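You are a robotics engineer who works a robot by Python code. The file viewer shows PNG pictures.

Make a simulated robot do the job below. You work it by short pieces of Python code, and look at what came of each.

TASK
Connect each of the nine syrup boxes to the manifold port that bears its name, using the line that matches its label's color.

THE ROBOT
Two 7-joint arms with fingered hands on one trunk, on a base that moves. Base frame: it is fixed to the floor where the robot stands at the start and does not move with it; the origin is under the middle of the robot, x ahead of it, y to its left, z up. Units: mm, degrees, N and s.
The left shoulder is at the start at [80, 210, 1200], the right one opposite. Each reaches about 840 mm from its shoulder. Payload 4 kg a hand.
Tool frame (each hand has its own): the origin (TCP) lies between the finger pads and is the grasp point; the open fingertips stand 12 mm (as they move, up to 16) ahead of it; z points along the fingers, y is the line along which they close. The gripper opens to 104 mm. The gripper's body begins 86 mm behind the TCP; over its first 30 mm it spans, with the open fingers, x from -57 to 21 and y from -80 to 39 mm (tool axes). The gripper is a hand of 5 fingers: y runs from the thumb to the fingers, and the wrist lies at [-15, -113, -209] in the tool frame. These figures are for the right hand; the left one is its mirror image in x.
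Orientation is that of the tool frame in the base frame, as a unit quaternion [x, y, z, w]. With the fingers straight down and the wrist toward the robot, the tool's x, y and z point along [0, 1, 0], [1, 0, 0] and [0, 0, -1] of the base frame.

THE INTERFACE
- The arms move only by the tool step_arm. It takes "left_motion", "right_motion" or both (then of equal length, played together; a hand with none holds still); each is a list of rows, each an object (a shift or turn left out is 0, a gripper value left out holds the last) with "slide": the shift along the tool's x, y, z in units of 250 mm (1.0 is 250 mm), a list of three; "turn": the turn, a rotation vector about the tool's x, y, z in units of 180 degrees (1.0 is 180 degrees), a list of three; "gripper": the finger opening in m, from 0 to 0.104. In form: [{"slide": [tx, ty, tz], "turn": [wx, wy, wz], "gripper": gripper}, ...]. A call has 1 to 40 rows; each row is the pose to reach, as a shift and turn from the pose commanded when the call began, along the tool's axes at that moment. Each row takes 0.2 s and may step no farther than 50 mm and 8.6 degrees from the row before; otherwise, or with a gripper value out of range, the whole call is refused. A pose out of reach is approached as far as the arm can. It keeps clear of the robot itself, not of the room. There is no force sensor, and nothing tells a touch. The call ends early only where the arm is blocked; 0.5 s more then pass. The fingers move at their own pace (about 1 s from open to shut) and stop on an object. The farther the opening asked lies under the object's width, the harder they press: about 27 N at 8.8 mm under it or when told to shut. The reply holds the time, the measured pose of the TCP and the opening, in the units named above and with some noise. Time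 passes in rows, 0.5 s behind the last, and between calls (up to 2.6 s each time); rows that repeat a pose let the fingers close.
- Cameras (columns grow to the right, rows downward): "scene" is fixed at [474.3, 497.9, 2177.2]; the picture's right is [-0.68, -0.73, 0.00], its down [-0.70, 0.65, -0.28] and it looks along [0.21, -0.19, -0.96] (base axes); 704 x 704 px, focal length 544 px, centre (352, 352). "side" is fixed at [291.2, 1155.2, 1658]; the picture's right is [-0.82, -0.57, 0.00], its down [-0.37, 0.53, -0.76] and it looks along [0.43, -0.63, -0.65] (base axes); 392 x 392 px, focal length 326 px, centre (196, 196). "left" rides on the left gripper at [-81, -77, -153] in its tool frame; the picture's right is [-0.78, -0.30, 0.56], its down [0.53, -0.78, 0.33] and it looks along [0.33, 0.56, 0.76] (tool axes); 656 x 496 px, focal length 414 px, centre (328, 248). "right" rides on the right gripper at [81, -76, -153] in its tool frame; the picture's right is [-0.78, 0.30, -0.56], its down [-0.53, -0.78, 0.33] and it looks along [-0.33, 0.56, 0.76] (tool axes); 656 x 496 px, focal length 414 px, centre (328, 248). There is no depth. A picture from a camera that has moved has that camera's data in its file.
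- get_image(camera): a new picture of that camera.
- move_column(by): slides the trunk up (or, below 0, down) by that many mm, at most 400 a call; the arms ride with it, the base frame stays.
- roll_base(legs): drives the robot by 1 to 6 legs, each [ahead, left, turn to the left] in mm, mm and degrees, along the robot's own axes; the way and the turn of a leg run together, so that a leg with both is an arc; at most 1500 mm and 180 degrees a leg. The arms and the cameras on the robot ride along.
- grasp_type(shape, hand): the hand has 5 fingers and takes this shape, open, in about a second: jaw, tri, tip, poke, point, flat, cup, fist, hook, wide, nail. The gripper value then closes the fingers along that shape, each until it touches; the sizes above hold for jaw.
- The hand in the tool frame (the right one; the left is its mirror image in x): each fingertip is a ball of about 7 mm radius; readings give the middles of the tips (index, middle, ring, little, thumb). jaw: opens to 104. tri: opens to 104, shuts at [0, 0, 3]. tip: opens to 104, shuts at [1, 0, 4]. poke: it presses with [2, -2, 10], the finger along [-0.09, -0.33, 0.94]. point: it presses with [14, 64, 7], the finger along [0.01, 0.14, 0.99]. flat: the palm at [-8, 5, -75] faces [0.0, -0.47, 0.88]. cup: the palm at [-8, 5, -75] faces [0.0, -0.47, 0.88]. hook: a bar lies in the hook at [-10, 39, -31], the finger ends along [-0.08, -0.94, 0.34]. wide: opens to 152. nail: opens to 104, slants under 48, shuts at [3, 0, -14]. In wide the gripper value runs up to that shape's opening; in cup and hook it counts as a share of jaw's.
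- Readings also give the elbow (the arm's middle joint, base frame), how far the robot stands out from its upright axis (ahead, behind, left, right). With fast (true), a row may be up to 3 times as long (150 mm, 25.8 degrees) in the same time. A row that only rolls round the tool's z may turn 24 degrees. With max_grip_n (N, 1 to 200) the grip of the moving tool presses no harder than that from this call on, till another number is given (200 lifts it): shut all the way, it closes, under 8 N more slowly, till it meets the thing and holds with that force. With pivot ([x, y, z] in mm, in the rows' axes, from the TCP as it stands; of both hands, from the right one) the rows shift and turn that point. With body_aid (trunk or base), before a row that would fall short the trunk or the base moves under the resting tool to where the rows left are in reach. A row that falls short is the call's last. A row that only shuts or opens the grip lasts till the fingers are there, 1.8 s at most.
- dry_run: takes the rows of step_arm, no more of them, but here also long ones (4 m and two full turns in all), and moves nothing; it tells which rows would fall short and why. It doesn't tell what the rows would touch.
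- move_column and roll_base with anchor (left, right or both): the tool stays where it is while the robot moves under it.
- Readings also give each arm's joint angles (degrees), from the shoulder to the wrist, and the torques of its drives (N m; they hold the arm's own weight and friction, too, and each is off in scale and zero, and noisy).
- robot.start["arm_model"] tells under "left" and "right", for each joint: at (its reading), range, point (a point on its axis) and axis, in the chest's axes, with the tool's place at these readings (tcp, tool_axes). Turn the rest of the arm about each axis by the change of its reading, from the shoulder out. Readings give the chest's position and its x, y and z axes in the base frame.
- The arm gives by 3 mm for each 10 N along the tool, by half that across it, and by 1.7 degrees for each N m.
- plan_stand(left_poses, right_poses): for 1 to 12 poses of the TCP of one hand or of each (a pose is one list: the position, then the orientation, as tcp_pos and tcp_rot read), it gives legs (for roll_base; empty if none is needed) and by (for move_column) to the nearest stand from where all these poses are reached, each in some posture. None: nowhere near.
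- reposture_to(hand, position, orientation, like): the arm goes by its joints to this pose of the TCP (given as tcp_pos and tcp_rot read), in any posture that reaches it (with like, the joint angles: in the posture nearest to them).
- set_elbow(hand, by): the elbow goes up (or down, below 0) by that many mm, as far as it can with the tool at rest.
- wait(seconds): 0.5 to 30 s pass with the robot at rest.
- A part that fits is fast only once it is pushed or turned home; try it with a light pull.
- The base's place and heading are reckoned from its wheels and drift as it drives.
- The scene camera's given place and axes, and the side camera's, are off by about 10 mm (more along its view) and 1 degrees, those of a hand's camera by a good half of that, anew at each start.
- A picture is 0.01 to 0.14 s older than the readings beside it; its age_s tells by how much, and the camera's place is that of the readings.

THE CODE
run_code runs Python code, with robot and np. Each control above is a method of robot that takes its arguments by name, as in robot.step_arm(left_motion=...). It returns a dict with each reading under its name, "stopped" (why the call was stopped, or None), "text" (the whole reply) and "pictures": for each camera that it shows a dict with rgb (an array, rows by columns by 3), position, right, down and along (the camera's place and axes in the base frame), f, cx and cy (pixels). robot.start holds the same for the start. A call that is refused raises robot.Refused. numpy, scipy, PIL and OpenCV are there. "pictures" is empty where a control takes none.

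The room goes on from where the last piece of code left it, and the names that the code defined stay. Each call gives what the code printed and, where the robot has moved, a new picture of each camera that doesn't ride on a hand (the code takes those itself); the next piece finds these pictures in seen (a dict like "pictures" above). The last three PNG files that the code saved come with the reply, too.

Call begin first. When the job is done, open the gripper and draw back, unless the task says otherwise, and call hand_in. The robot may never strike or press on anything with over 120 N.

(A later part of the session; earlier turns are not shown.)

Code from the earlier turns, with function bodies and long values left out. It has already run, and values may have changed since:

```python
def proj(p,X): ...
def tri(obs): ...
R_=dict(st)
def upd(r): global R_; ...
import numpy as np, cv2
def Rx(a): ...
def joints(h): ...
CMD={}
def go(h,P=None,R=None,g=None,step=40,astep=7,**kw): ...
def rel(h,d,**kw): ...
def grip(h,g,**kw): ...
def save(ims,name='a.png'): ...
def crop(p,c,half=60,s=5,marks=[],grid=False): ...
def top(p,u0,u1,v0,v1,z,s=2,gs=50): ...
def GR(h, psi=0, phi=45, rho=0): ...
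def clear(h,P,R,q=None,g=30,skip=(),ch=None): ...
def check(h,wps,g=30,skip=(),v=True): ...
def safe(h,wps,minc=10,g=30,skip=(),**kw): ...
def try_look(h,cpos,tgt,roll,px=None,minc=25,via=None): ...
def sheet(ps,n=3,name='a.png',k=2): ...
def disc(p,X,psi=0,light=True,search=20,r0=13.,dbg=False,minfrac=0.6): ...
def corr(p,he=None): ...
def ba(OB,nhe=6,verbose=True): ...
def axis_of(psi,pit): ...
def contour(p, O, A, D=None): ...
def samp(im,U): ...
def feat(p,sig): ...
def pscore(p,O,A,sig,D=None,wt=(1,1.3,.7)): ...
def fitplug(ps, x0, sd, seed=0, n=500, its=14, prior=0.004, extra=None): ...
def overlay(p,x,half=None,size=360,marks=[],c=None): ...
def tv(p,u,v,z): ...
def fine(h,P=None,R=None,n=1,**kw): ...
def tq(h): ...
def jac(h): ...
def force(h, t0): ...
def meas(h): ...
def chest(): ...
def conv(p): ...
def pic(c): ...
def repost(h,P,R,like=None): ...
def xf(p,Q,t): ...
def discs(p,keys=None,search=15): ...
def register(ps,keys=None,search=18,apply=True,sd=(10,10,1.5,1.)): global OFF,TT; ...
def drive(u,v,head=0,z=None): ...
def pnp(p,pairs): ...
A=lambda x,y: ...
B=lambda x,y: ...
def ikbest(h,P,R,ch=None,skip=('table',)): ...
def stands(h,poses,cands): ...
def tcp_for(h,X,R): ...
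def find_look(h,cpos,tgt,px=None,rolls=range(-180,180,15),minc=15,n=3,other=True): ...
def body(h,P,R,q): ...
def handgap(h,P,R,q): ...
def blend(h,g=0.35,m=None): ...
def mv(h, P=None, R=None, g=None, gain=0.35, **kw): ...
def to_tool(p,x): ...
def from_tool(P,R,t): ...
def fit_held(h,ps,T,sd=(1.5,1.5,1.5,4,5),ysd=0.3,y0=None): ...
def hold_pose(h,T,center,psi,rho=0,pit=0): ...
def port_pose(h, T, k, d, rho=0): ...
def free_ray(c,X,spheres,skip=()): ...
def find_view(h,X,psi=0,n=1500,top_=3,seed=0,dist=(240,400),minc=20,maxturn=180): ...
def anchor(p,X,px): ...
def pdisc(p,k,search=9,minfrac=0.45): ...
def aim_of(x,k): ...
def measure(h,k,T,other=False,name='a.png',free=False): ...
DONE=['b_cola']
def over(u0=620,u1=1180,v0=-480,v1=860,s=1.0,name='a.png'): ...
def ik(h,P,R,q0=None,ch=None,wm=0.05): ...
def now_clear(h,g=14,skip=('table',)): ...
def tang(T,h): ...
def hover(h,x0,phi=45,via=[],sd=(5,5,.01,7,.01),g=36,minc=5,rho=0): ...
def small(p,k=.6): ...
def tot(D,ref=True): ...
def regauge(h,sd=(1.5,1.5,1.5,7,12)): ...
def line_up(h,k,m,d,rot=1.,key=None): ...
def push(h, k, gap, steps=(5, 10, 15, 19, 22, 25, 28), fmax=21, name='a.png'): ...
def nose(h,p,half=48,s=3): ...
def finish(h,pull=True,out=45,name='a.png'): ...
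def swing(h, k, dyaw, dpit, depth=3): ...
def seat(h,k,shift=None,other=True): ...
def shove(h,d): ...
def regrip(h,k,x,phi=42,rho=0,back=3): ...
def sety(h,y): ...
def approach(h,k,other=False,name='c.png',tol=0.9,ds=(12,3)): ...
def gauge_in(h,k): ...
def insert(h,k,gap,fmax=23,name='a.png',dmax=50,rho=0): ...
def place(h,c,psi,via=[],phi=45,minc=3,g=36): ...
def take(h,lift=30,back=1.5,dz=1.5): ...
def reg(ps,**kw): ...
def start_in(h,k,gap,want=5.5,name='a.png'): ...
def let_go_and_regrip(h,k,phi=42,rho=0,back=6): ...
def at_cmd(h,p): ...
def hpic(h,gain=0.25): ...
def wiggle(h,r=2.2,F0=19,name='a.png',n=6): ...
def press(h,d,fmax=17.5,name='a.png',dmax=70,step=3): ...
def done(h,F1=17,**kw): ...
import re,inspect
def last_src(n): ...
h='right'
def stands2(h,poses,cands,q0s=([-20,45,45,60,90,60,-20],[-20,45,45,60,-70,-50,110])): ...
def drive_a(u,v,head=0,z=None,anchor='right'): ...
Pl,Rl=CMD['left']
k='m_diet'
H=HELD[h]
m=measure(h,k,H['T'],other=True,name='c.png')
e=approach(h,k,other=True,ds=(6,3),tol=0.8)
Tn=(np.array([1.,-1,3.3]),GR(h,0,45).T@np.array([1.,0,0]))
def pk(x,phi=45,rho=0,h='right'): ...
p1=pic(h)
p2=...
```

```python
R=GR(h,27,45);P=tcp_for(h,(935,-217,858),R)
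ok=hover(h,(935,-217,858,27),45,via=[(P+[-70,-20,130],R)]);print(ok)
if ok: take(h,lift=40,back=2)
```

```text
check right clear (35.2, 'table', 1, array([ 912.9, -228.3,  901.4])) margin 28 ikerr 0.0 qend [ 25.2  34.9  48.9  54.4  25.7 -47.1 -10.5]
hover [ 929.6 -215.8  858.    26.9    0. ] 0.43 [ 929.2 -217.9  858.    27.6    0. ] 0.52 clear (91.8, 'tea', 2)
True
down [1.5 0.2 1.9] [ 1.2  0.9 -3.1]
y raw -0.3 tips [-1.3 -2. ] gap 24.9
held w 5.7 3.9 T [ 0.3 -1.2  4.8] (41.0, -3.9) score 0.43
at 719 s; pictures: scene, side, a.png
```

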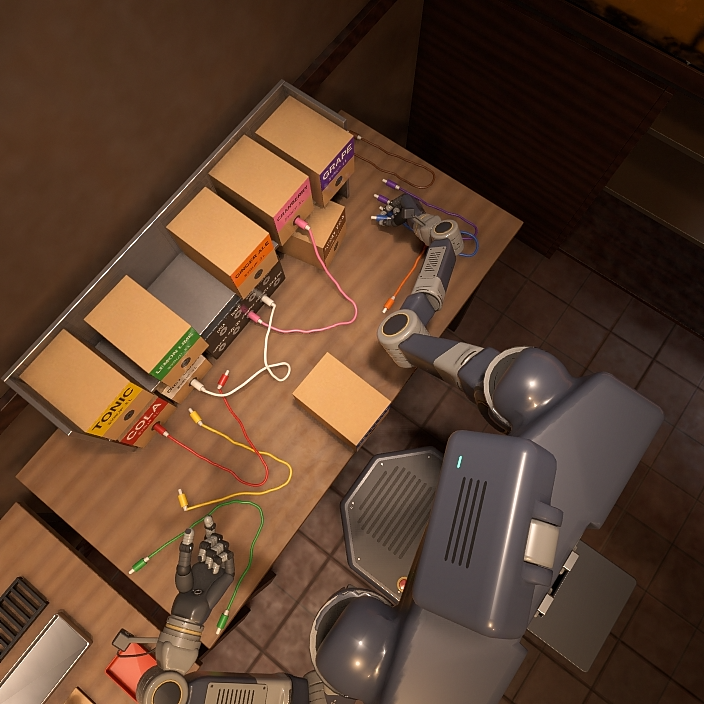

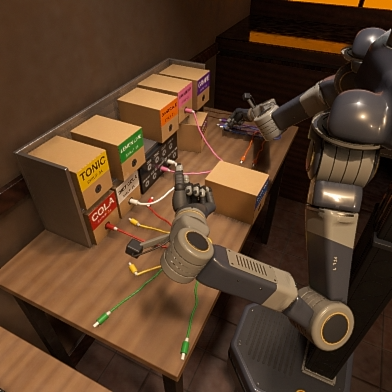

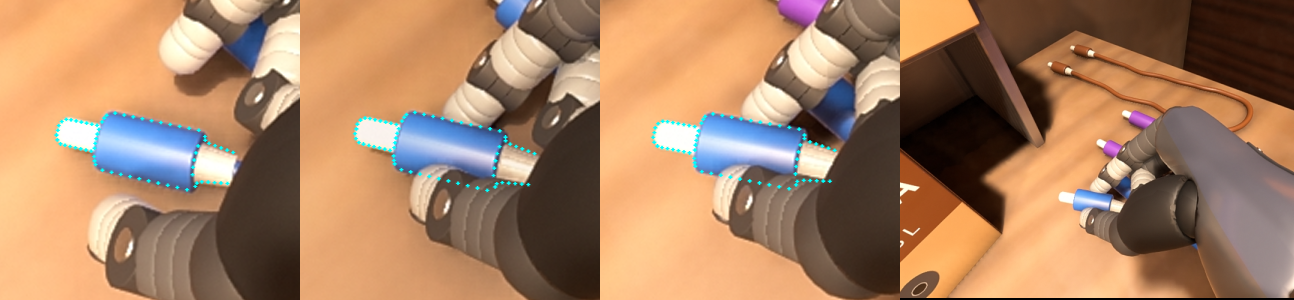

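```python
W=[(np.array([900,-215,990.]),GR(h,20,62)),(np.array([850,-215,1130.]),GR(h,10,85))]
safe(h,W,g=14,step=20,astep=5);blend(h,.5)
im,p=regauge(h);ps=pic('scene');sd=pic('side')
save([im,small(p,.6),crop(sd,(250,110),50,4)],'a.png');save([top(ps,600,1100,-480,200,858,s=1.4)],'b.png');print(joints(h))
```

```text
check right clear (36.8, 'sour', 21, array([ 862.5, -215. , 1095. ])) margin 52 ikerr 0.0 qend [  2.9  23.8  69.3  94.6  51.6 -51.3  16.5]
gauge T [ 0.4 -1.1  5.4] (33.2, -6.1) score 0.38 w 4.4 x [ 854.6 -209.9 1128.8   20.    51.4]
[ -1.3  56.1 103.9  95.7  34.1 -74.2 -10.5]
at 723 s; pictures: scene, side, a.png, b.png
```

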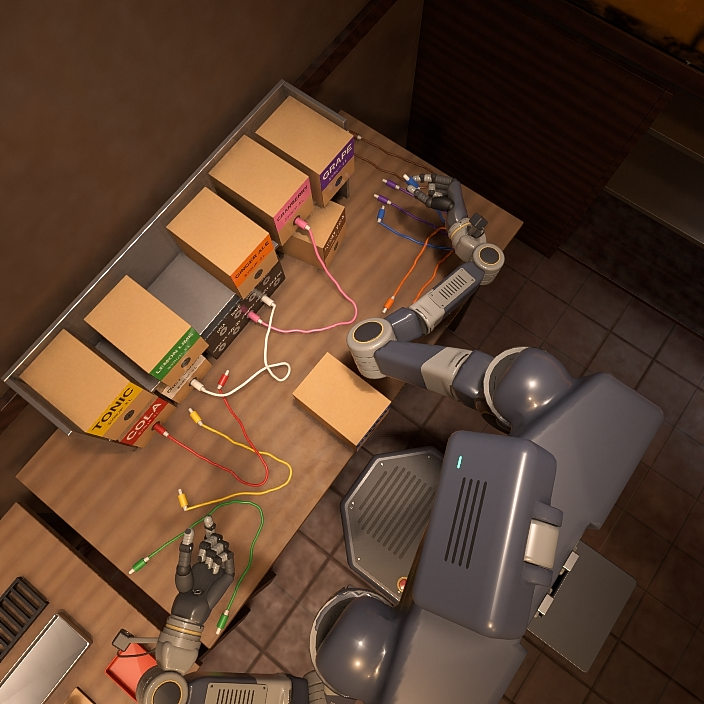

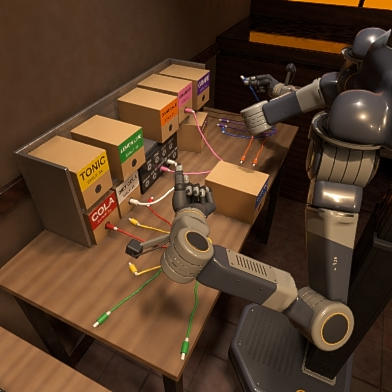

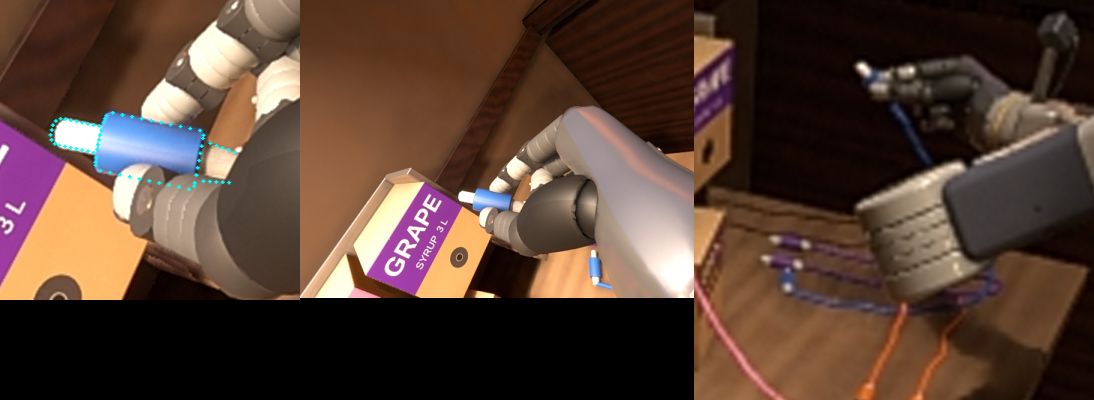

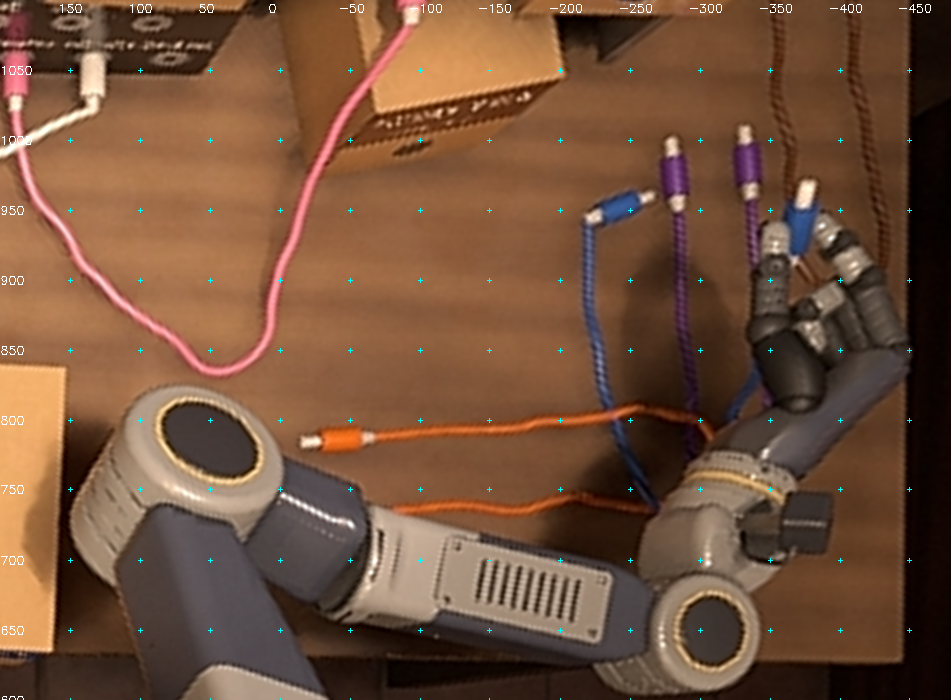

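```python
W=[(np.array([840,-220,1250.]),GR(h,10,100)),(np.array([830,-215,1360.]),GR(h,10,108))]
safe(h,W,g=14,step=16,astep=4);blend(h,.5)
im,p=regauge(h);ps=pic('scene');sd=pic('side')
save([im,crop(sd,(245,95),70,4)],'a.png');save([top(ps,600,1100,-480,200,858,s=1.4)],'b.png');print(joints(h))
```

```text
check right clear (107.3, 'sour', 21, array([ 840., -220., 1250.])) margin 39 ikerr 0.0 qend [  5.3  55.5  73.4 107.5  37.8 -69.1  30.9]
gauge T [ 0.  -0.9  5.6] (32.9, -5.2) score 0.39 w 3.1 x [ 835.  -213.9 1362.9   29.3   74.3]
[  2.6  77.6  90.  107.8  25.7 -81.5  13.1]
at 728 s; pictures: scene, side, a.png, b.png
```

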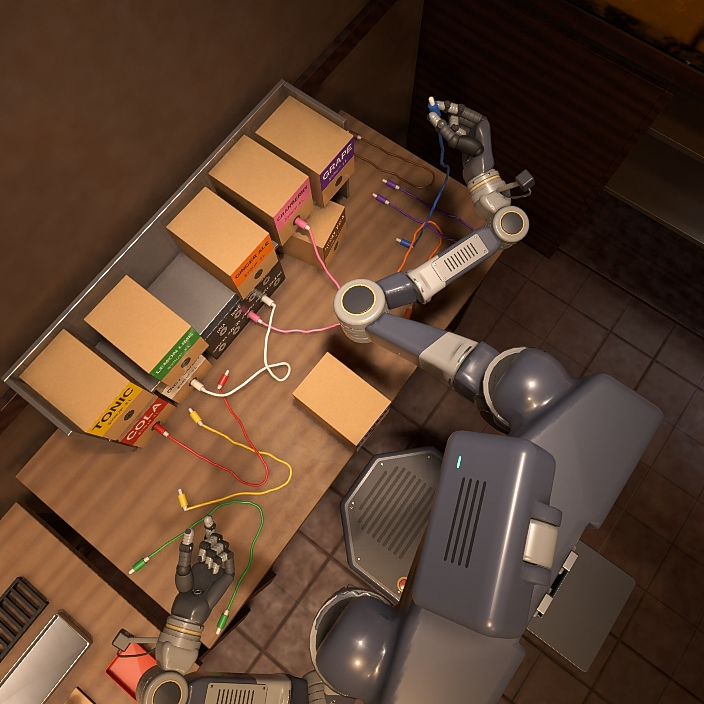

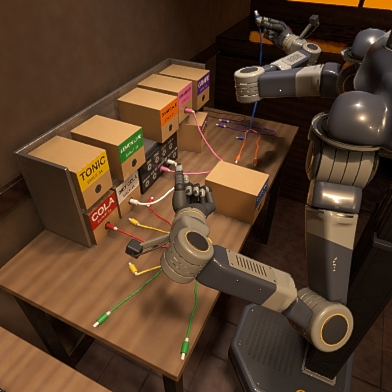

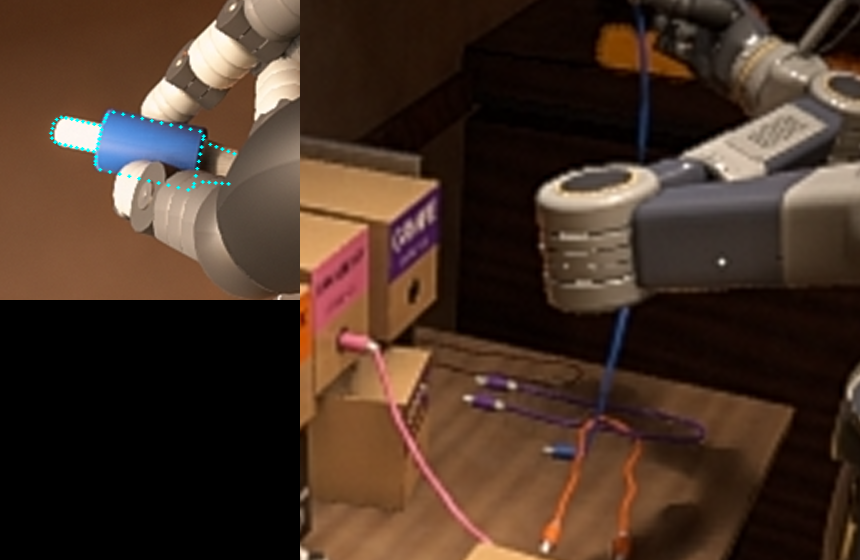

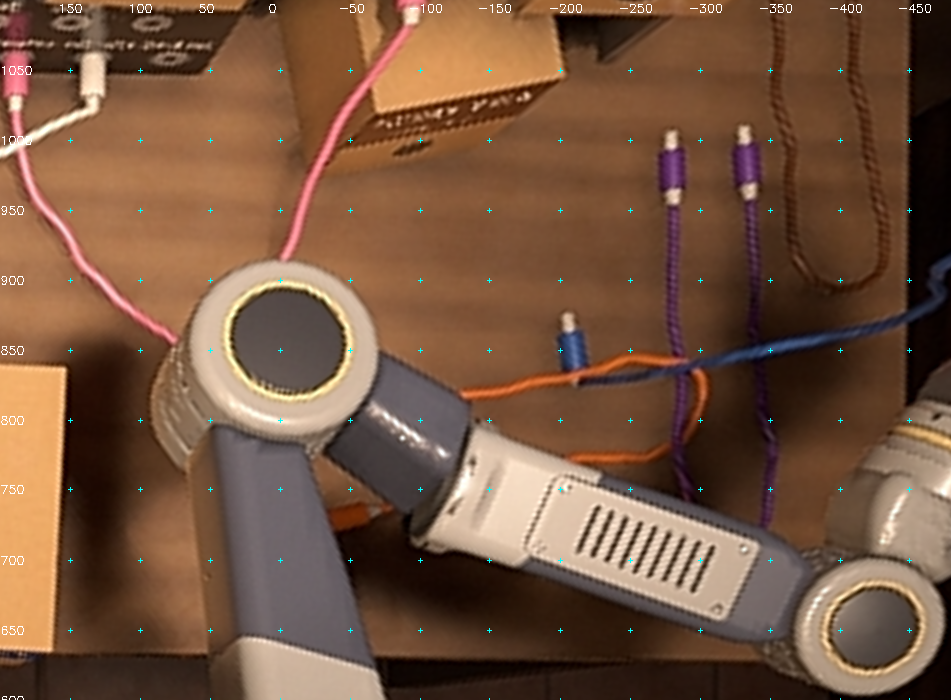

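```python
W=[(np.array([815,-205,1430.]),GR(h,10,110)),(np.array([800,-195,1500.]),GR(h,10,112))]
safe(h,W,g=14,step=10,astep=4);blend(h,.5)
im,p=regauge(h);ps=pic('scene');sd=pic('side')
save([im,crop(sd,(245,115),45,6)],'a.png');save([top(ps,600,1100,-480,200,858,s=1.4)],'b.png');print(joints(h))
```

```text
check right clear (220.1, 'sour', 21, array([ 822.4, -210.4, 1395.6])) margin 33 ikerr 0.0 qend [  6.4  83.   65.3 113.   12.6 -82.5  38.1]
gauge T [-0.9 -1.1  7. ] (33.1, -5.6) score 0.4 w 4.3 x [ 807.  -193.3 1501.4   37.2   77.4]
[  3.   92.7  72.6 112.9   7.1 -84.3  27.3]
at 733 s; pictures: scene, side, a.png, b.png
```

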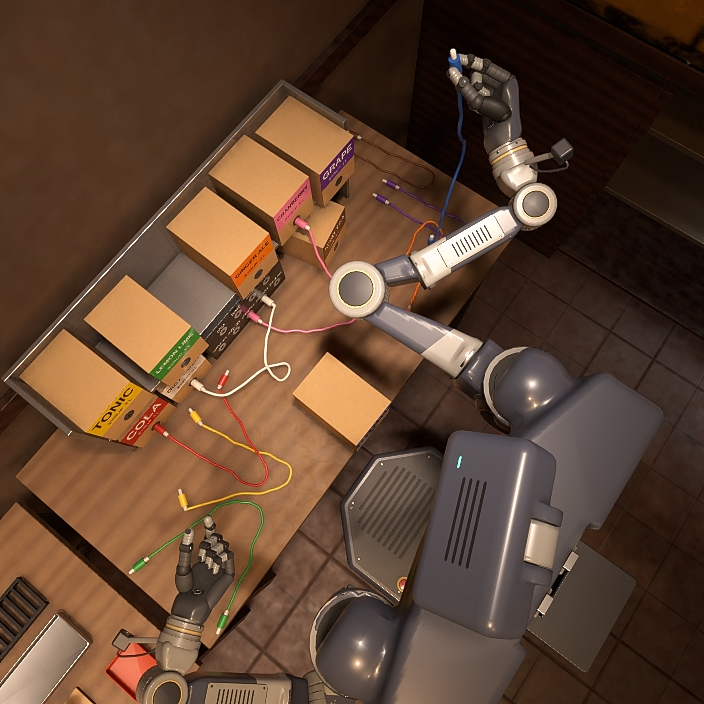

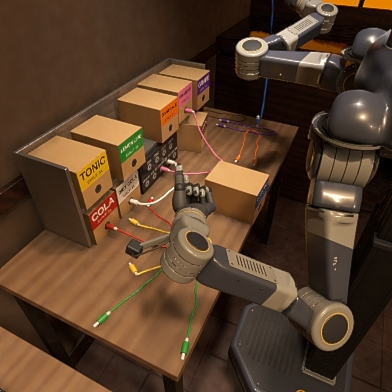

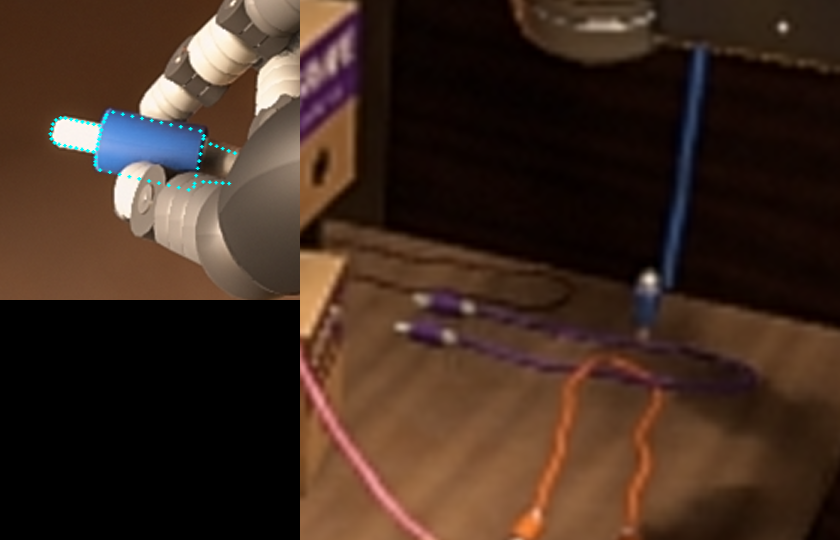

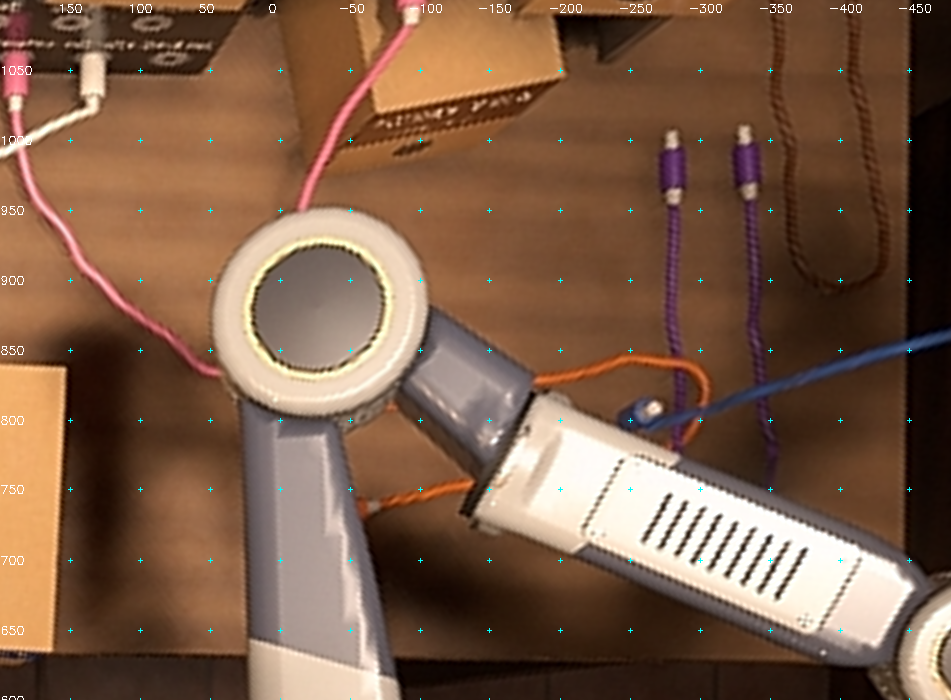

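```python
ims=[]
for i in range(3):
    upd(robot.wait(seconds=1));sd=pic('side');ims.append(crop(sd,(255,120),25,8))
save(ims,'a.png')
```

```text
at 739 s; pictures: scene, side, a.png
```

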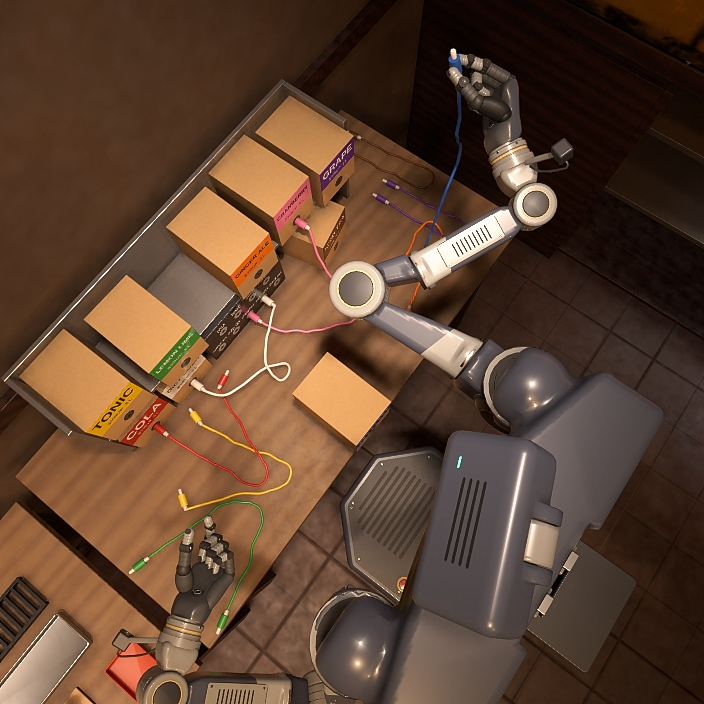

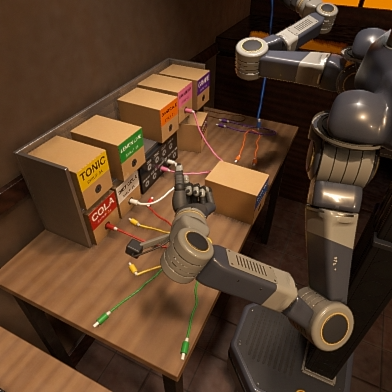

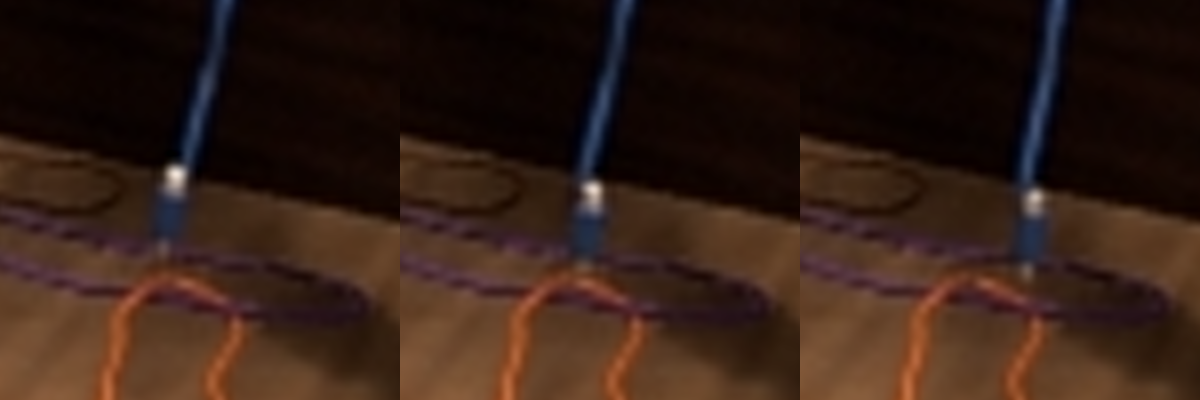

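```python
for psi in (10,35,60,80):
    W=[(np.array([770,-30,1510.]),GR(h,psi,110)),(np.array([750,100,1500.]),GR(h,psi,110)),(np.array([745,95,1400.]),GR(h,psi,105)),(np.array([760,60,1250.]),GR(h,min(psi,45),95)),(np.array([870,60,1090.]),GR(h,35,75))]
    print(psi);check(h,W[:2],g=14);check(h,W,g=14)
print(handgap(h,*W[1],ik(h,*W[1])[0]),meas('left')[0])
```

```text
10
check right clear (113.5, 'sour', 21, array([ 750.,  100., 1500.])) margin 1 ikerr 0.0 qend [-48.6  58.9  17.3 145.7 -56.3 -72.2  73.7]
check right clear (54.0, 'sour', 21, array([ 746.7,   96.7, 1433.3])) margin 0 ikerr 24.7 qend [-61.7 -35.2  60.5 114.6  -4.8 -20.3 116.6]
35
check right clear (151.7, 'sour', 21, array([ 755. ,   67.5, 1502.5])) margin 0 ikerr 2.5 qend [  19.2   60.1    8.3  147.    22.1 -102.1  105.2]
check right clear (105.1, 'sour', 21, array([ 745.,   95., 1400.])) margin 0 ikerr 27.5 qend [ 47.5 -10.8 -18.5 114.6  44.  -37.9  33.9]
60
check right clear (165.6, 'sour', 21, array([ 750.,  100., 1500.])) margin 7 ikerr 0.0 qend [ 35.2  50.8  15.5 134.   67.4 -86.6 101.2]
check right clear (106.6, 'sour', 21, array([ 745.,   95., 1400.])) margin 7 ikerr 0.0 qend [ 46.4 -10.7 -17.5 114.6  43.9 -37.8  34.2]
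80
check right clear (180.5, 'sour', 21, array([ 750.,  100., 1500.])) margin 7 ikerr 0.0 qend [ 42.4  49.8   9.3 119.2  91.8 -81.5  90.9]
check right clear (117.2, 'sour', 23, array([ 870.,   60., 1090.])) margin 7 ikerr 0.0 qend [ 53.  -11.2 -23.2 114.6  44.3 -38.7  32.6]
419.66866436418286 [ 746.9  593.2 1225.6]
at 739 s; pictures: none, as the robot has not moved
```

```python
drive_a(255,335,0)
W=[(np.array([770,-40,1510.]),GR(h,30,110)),(np.array([745,95,1500.]),GR(h,35,110))]
safe(h,W,g=14,step=12,astep=4);blend(h,.5);upd(robot.wait(seconds=4))
ps=pic('scene');sd=pic('side');pl=pic('left')
save([crop(sd,(245,150),60,4),small(pl)],'a.png');print(joints(h))
```

```text
None
chest [ 256.1  333.7 1326.4] -0.2 hand [ 803.7 -196.5 1500.6] [ -5.1  90.1  72.7  97.4   8.4 -60.6  23.6]
check right clear (155.4, 'sour', 21, array([ 745.,   95., 1500.])) margin 16 ikerr 0.0 qend [-31.2  64.9  44.7 130.6   1.1 -77.5  61.1]
[-46.9  84.5  59.4 131.1  -5.7 -76.9  36.6]
at 755 s; pictures: scene, side, a.png
```

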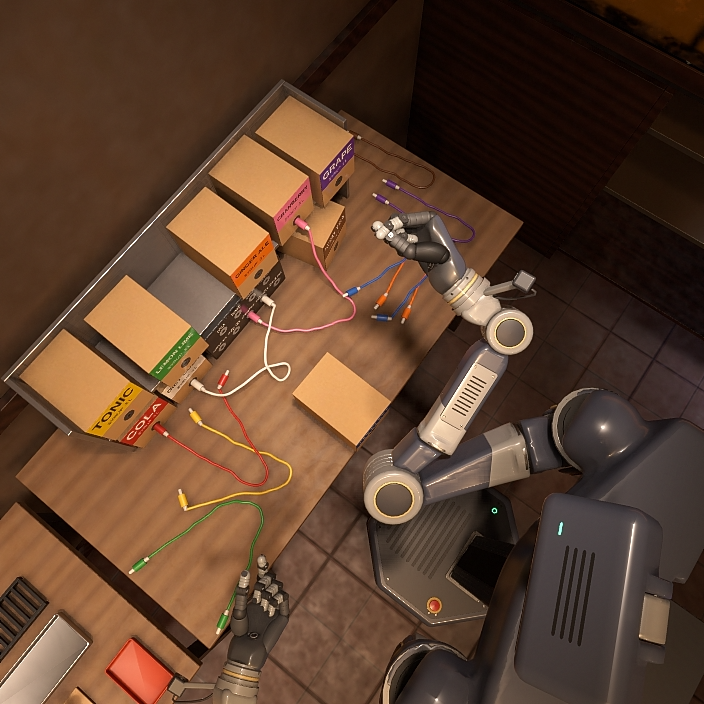

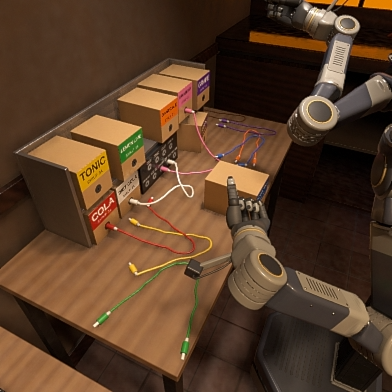

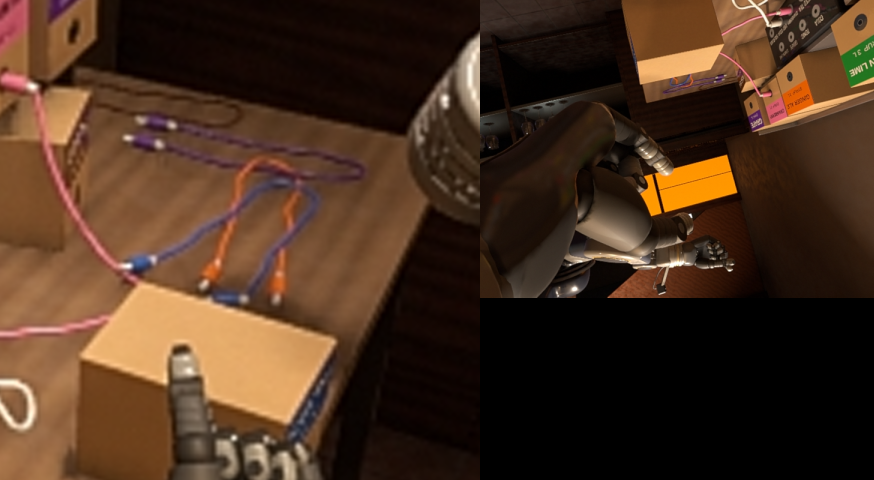

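```python
grip(h,36)
p2=None
for roll in (-30,0,-60,-90):
    p2=try_look(h,(740,-20,1200),(810,-110,858),roll,minc=30)
    if p2: break
print(joints(h));save([p2['rgb']],'a.png');save([top(p2,660,1000,-380,120,856,s=2.2)],'b.png')
```

```text
[-17.   60.3  78.3  96.3 -49.8 -85.3 -16.2]
at 760 s; pictures: scene, side, a.png, b.png
```

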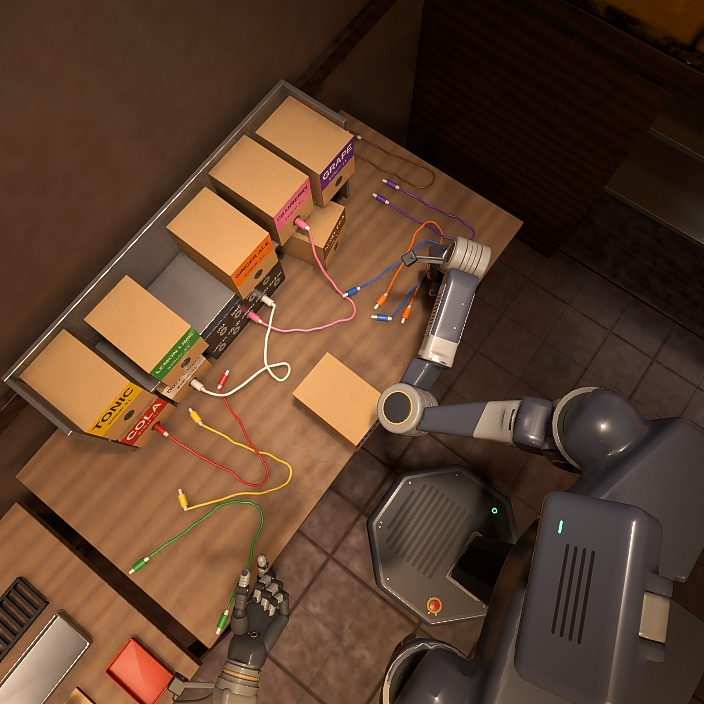

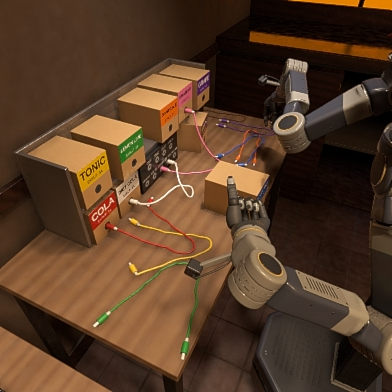

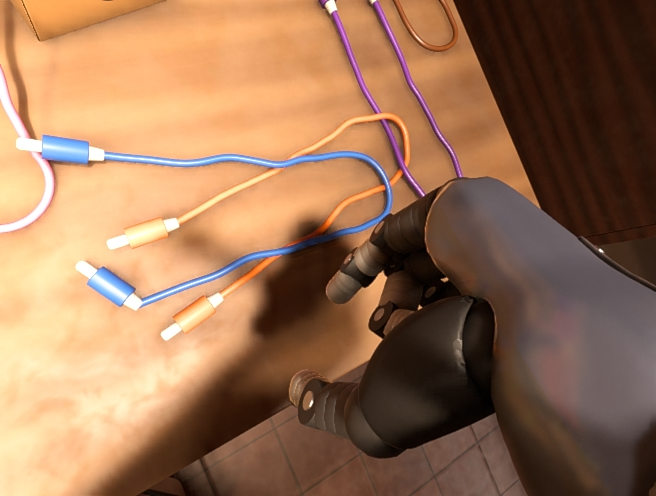

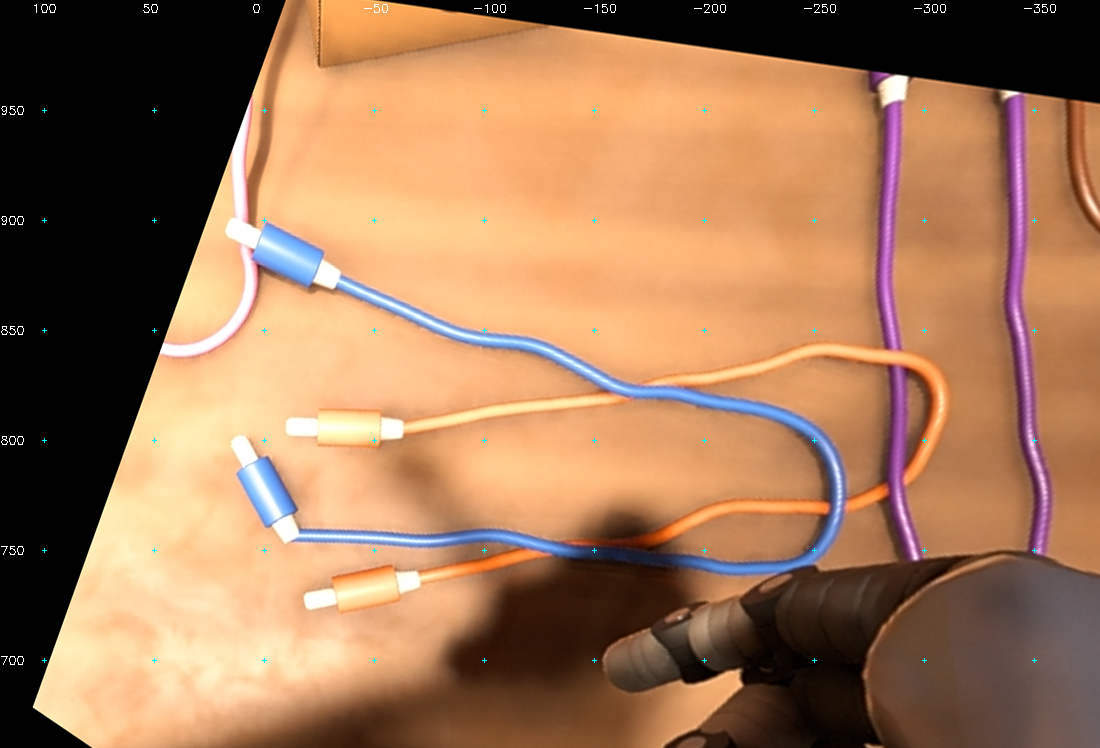

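```python
p3=None
for roll in (-20,0,-50,20):
    p3=try_look(h,(760,90,1120),(885,0,890),roll,minc=25)
    if p3: break
print(joints(h));save([p3['rgb']],'a.png')
print(reg([p3,p2],search=15,apply=False))
print(last_src('fitplug'));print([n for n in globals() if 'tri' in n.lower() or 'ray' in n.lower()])
```

```text
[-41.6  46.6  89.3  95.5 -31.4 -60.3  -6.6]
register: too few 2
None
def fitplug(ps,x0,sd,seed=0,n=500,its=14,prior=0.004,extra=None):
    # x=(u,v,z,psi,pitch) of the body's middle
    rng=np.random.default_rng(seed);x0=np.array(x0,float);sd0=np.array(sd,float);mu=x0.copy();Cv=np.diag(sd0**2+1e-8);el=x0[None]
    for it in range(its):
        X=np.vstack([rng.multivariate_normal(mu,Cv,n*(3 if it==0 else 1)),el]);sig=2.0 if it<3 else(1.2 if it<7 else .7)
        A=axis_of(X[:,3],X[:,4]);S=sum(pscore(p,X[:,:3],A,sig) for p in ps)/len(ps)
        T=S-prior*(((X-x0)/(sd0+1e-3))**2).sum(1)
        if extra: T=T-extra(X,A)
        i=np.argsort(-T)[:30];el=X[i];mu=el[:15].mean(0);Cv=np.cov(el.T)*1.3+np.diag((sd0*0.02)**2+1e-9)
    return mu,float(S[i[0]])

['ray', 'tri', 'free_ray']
at 761 s; pictures: scene, side, a.png
```

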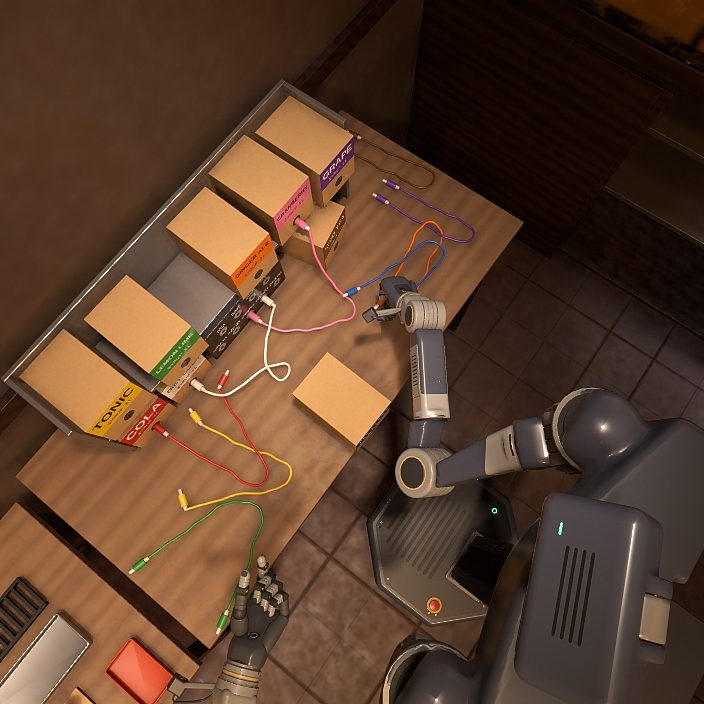

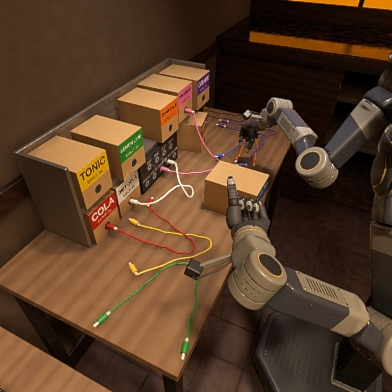

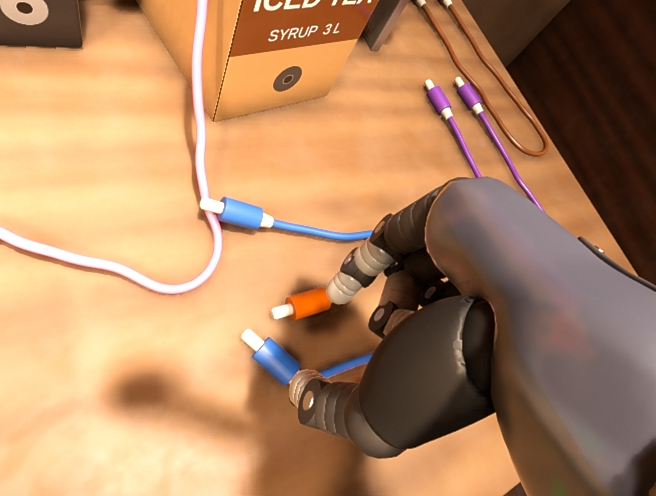

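```python
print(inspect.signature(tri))
def tri2(obs):
    A=np.zeros((3,3));b=np.zeros(3)
    for p,px in obs:
        d=p['along']+p['right']*(px[0]-p['cx'])/p['f']+p['down']*(px[1]-p['cy'])/p['f'];d/=np.linalg.norm(d);M=np.eye(3)-np.outer(d,d);A+=M;b+=M@p['position']
    X=np.linalg.solve(A,b);return X,[float(np.linalg.norm(proj(p,X)-px)) for p,px in obs]
N,_=tri2([(p2,(17,144)),(p3,(201,204))]);Tl,_2=tri2([(p2,(104,154)),(p3,(273,222))]);print(N,_,Tl,_2)
a=(N-Tl)/np.linalg.norm(N-Tl);c=N-a*29;x0=np.r_[c,np.degrees(np.arctan2(a[1],a[0])),np.degrees(np.arcsin(a[2]))];print(x0)
x,s=fitplug([p2,p3],x0,(3,3,4,5,6));print(x,s);save([overlay(p2,x,size=300),overlay(p3,x,size=300)])
print('pink apex',tri2([(p2,(5,229)),(p3,(165,290))]))
```

```text
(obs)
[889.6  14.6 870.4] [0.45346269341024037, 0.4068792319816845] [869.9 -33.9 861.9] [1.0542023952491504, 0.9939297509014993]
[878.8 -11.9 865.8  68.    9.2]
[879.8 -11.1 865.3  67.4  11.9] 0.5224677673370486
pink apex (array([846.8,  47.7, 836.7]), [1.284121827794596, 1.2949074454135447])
at 761 s; pictures: a.png
```

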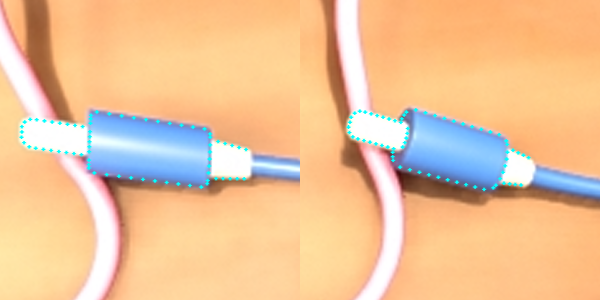

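```python
safe(h,[(np.array([860,60,1080.]),GR(h,30,42))],minc=20);blend(h,.5)
drive_a(367,333,0)
p1=pic(h);print(reg([p1],search=20))
R=GR(h,67,48);P=tcp_for(h,x[:3],R)
ok=hover(h,x,48,via=[(P+[-25,-40,110],R)],sd=(6,6,.01,5,.01),g=32);print(ok)
```

```text
check right clear (113.6, 'table', 1, array([792.5,  15.8, 977.4])) margin 48 ikerr 0.0 qend [-42.9  47.2  73.8  99.4 -24.8 -59.5  28.7]
None
chest [ 366.2  332.5 1326.2] 0.0 hand [ 858.7   59.1 1078.4] [-60.8  55.6 101.  123.3 -16.  -62.7   5.5]
register [ 1.5 -1.8  0.6 -0.3] n 7 res med 0.8 max 1.1 []
[ 1.5 -1.8  0.6 -0.3]
check right clear (34.4, 'sour', 21, array([ 855.2,  -25.8, 1002.2])) margin 19 ikerr 0.0 qend [  5.8  26.8  63.   69.4  34.3 -82.3 -31.8]
hover [882.8  -8.9 865.3  67.5  11.9] 0.39 [882.1 -10.7 865.3  67.1  11.9] 0.45 clear (37.9, 'sour', 21)
True
at 770 s; pictures: scene, side, a.png
```

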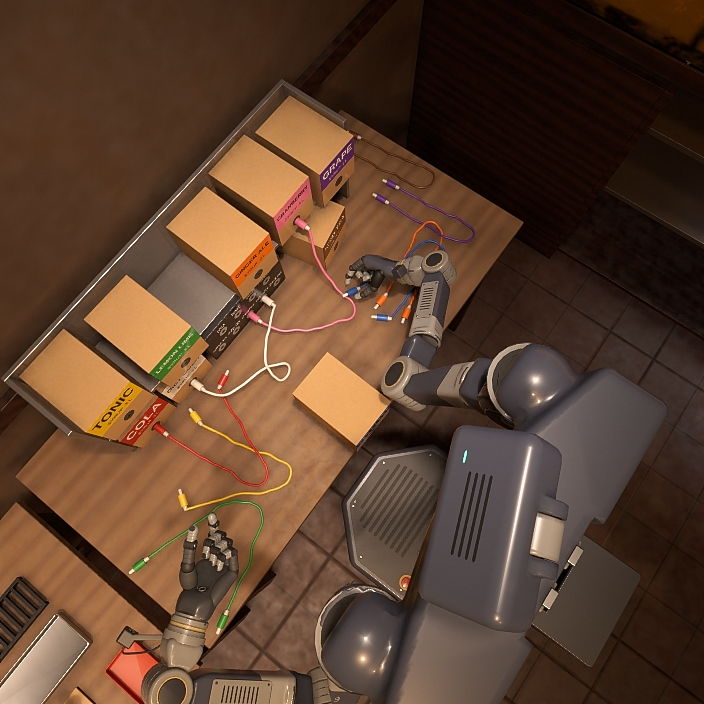

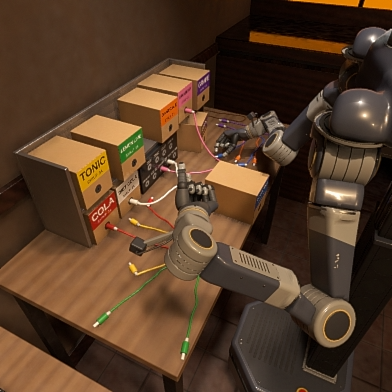

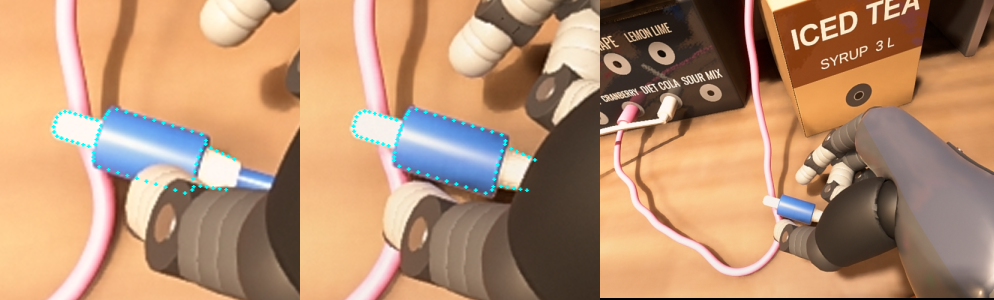

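```python
take(h,lift=22,back=3,dz=-1)
def ftip(h='right'):
    ft=R_[h+'_fingertips'];return np.round(ft[0],1),np.round(ft[1],1),np.round(ft[4],1),R_[h+'_gripper_width']
print(ftip())
```

```text
down [ 1.4 -0.3 -0.3] [-0.5 -0.1 -0.2]
y raw -3.1 tips [0.9 0.9] gap 8.3
held w 7.6 7.1 T [ 1.5 -1.1  2.9] (35.8, 4.8) score 0.1
Traceback (most recent call last):
  File "code147", line 1, in <module>
    take(h,lift=22,back=3,dz=-1)
    ~~~~^^^^^^^^^^^^^^^^^^^^^^^^
RuntimeError: doubtful grip
at 775 s; pictures: scene, side, a.png
```

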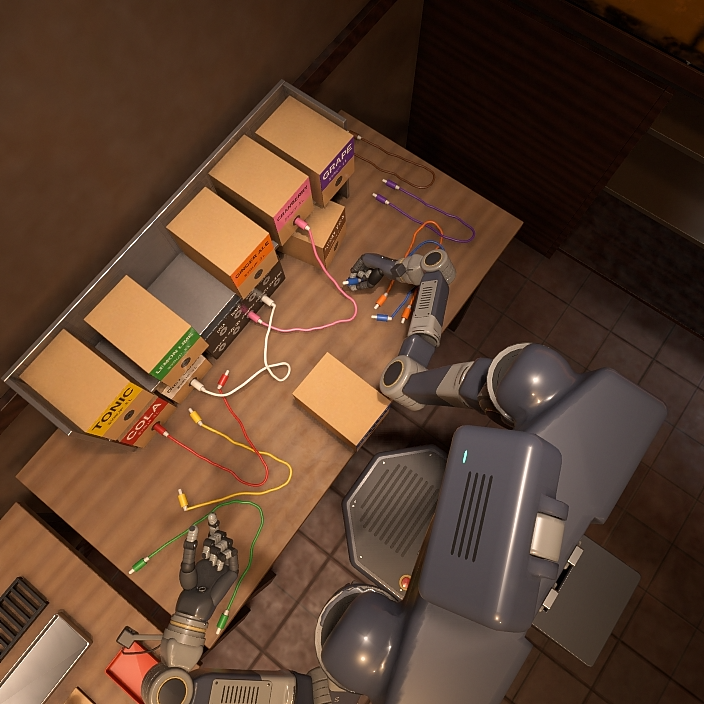

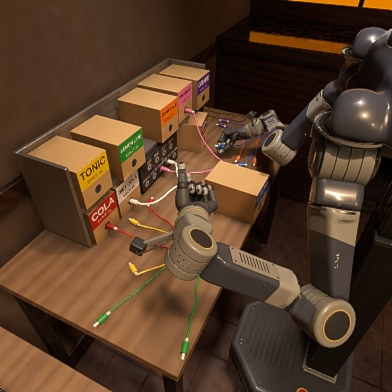

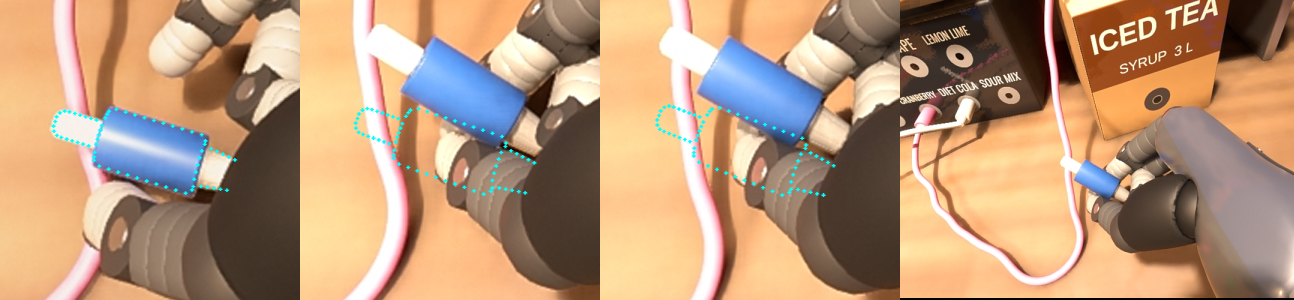

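```python
P,R=CMD[h];print(P)
go(h,P+np.array([-5,-28,-10]),R,step=5);go(h,[CMD[h][0][0],CMD[h][0][1],863],R,step=4)
for g in (10,18,26,36): grip(h,g)
rel(h,[-8,-18,45],step=12);blend(h,.5);p=hpic(h);save([p['rgb']],'a.png');save([top(p,800,950,-120,50,858,s=3)],'b.png')
```

```text
[880.4 -16.  887.8]
at 782 s; pictures: scene, side, a.png, b.png
```

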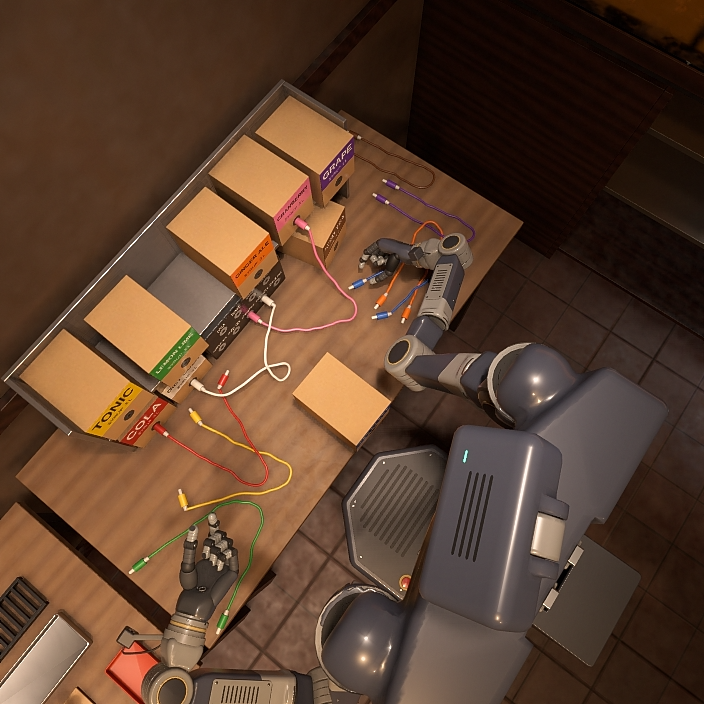

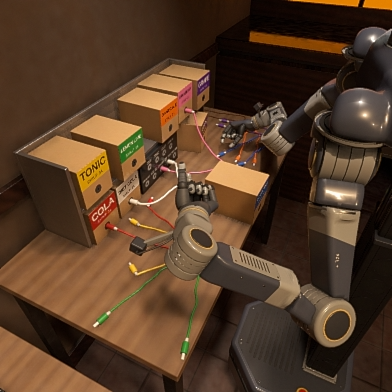

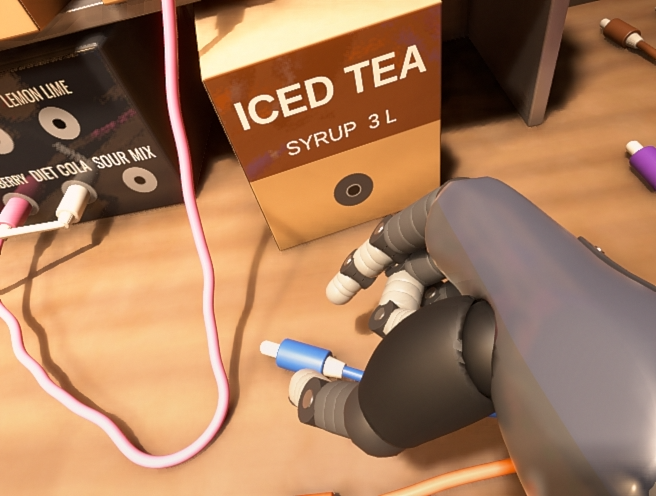

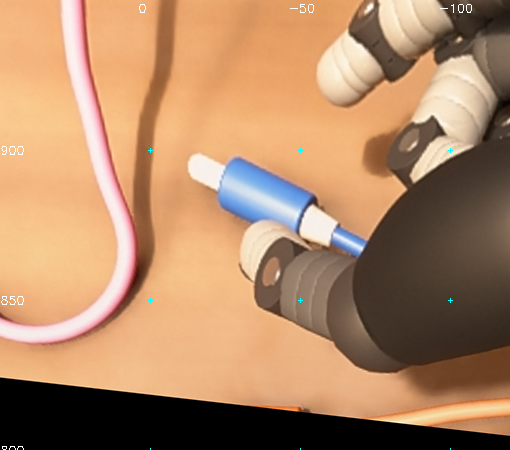

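```python
def ftip(h='right'):
    ft=R_[h+'_fingertips'];return np.round(ft[0],1),np.round(ft[1],1),np.round(ft[4],1),R_[h+'_gripper_width']
ok=hover(h,(884,-38,858,63),48,g=34);print(ok)
if ok: take(h,lift=24,back=2,dz=1.2);print(ftip())
```

```text
check right clear (34.9, 'table', 1, array([872.7, -60.2, 901.3])) margin 32 ikerr 0.0 qend [  4.6  33.9  76.7  67.1  24.7 -82.8 -37.8]
hover [882.6 -40.  858.   63.8  -0. ] 0.42 [883.9 -40.6 858.   63.8  -0. ] 0.49 clear (48.6, 'sour', 21)
True
down [ 0.  -0.7  0.7] [ 0.5 -0.2 -2.3]
stall 20.9
y raw -0.2 tips [-2.3 -2.2] gap 25.5
held w 10.9 8.8 T [ 1.4 -1.5  3.8] (38.1, -3.6) score 0.47
(array([ 0.9, 10.5,  3.5]), array([ -9. ,  -4.1, -54.9]), array([  0.3, -15. ,   2.9]), 8.8)
at 789 s; pictures: scene, side, a.png
```

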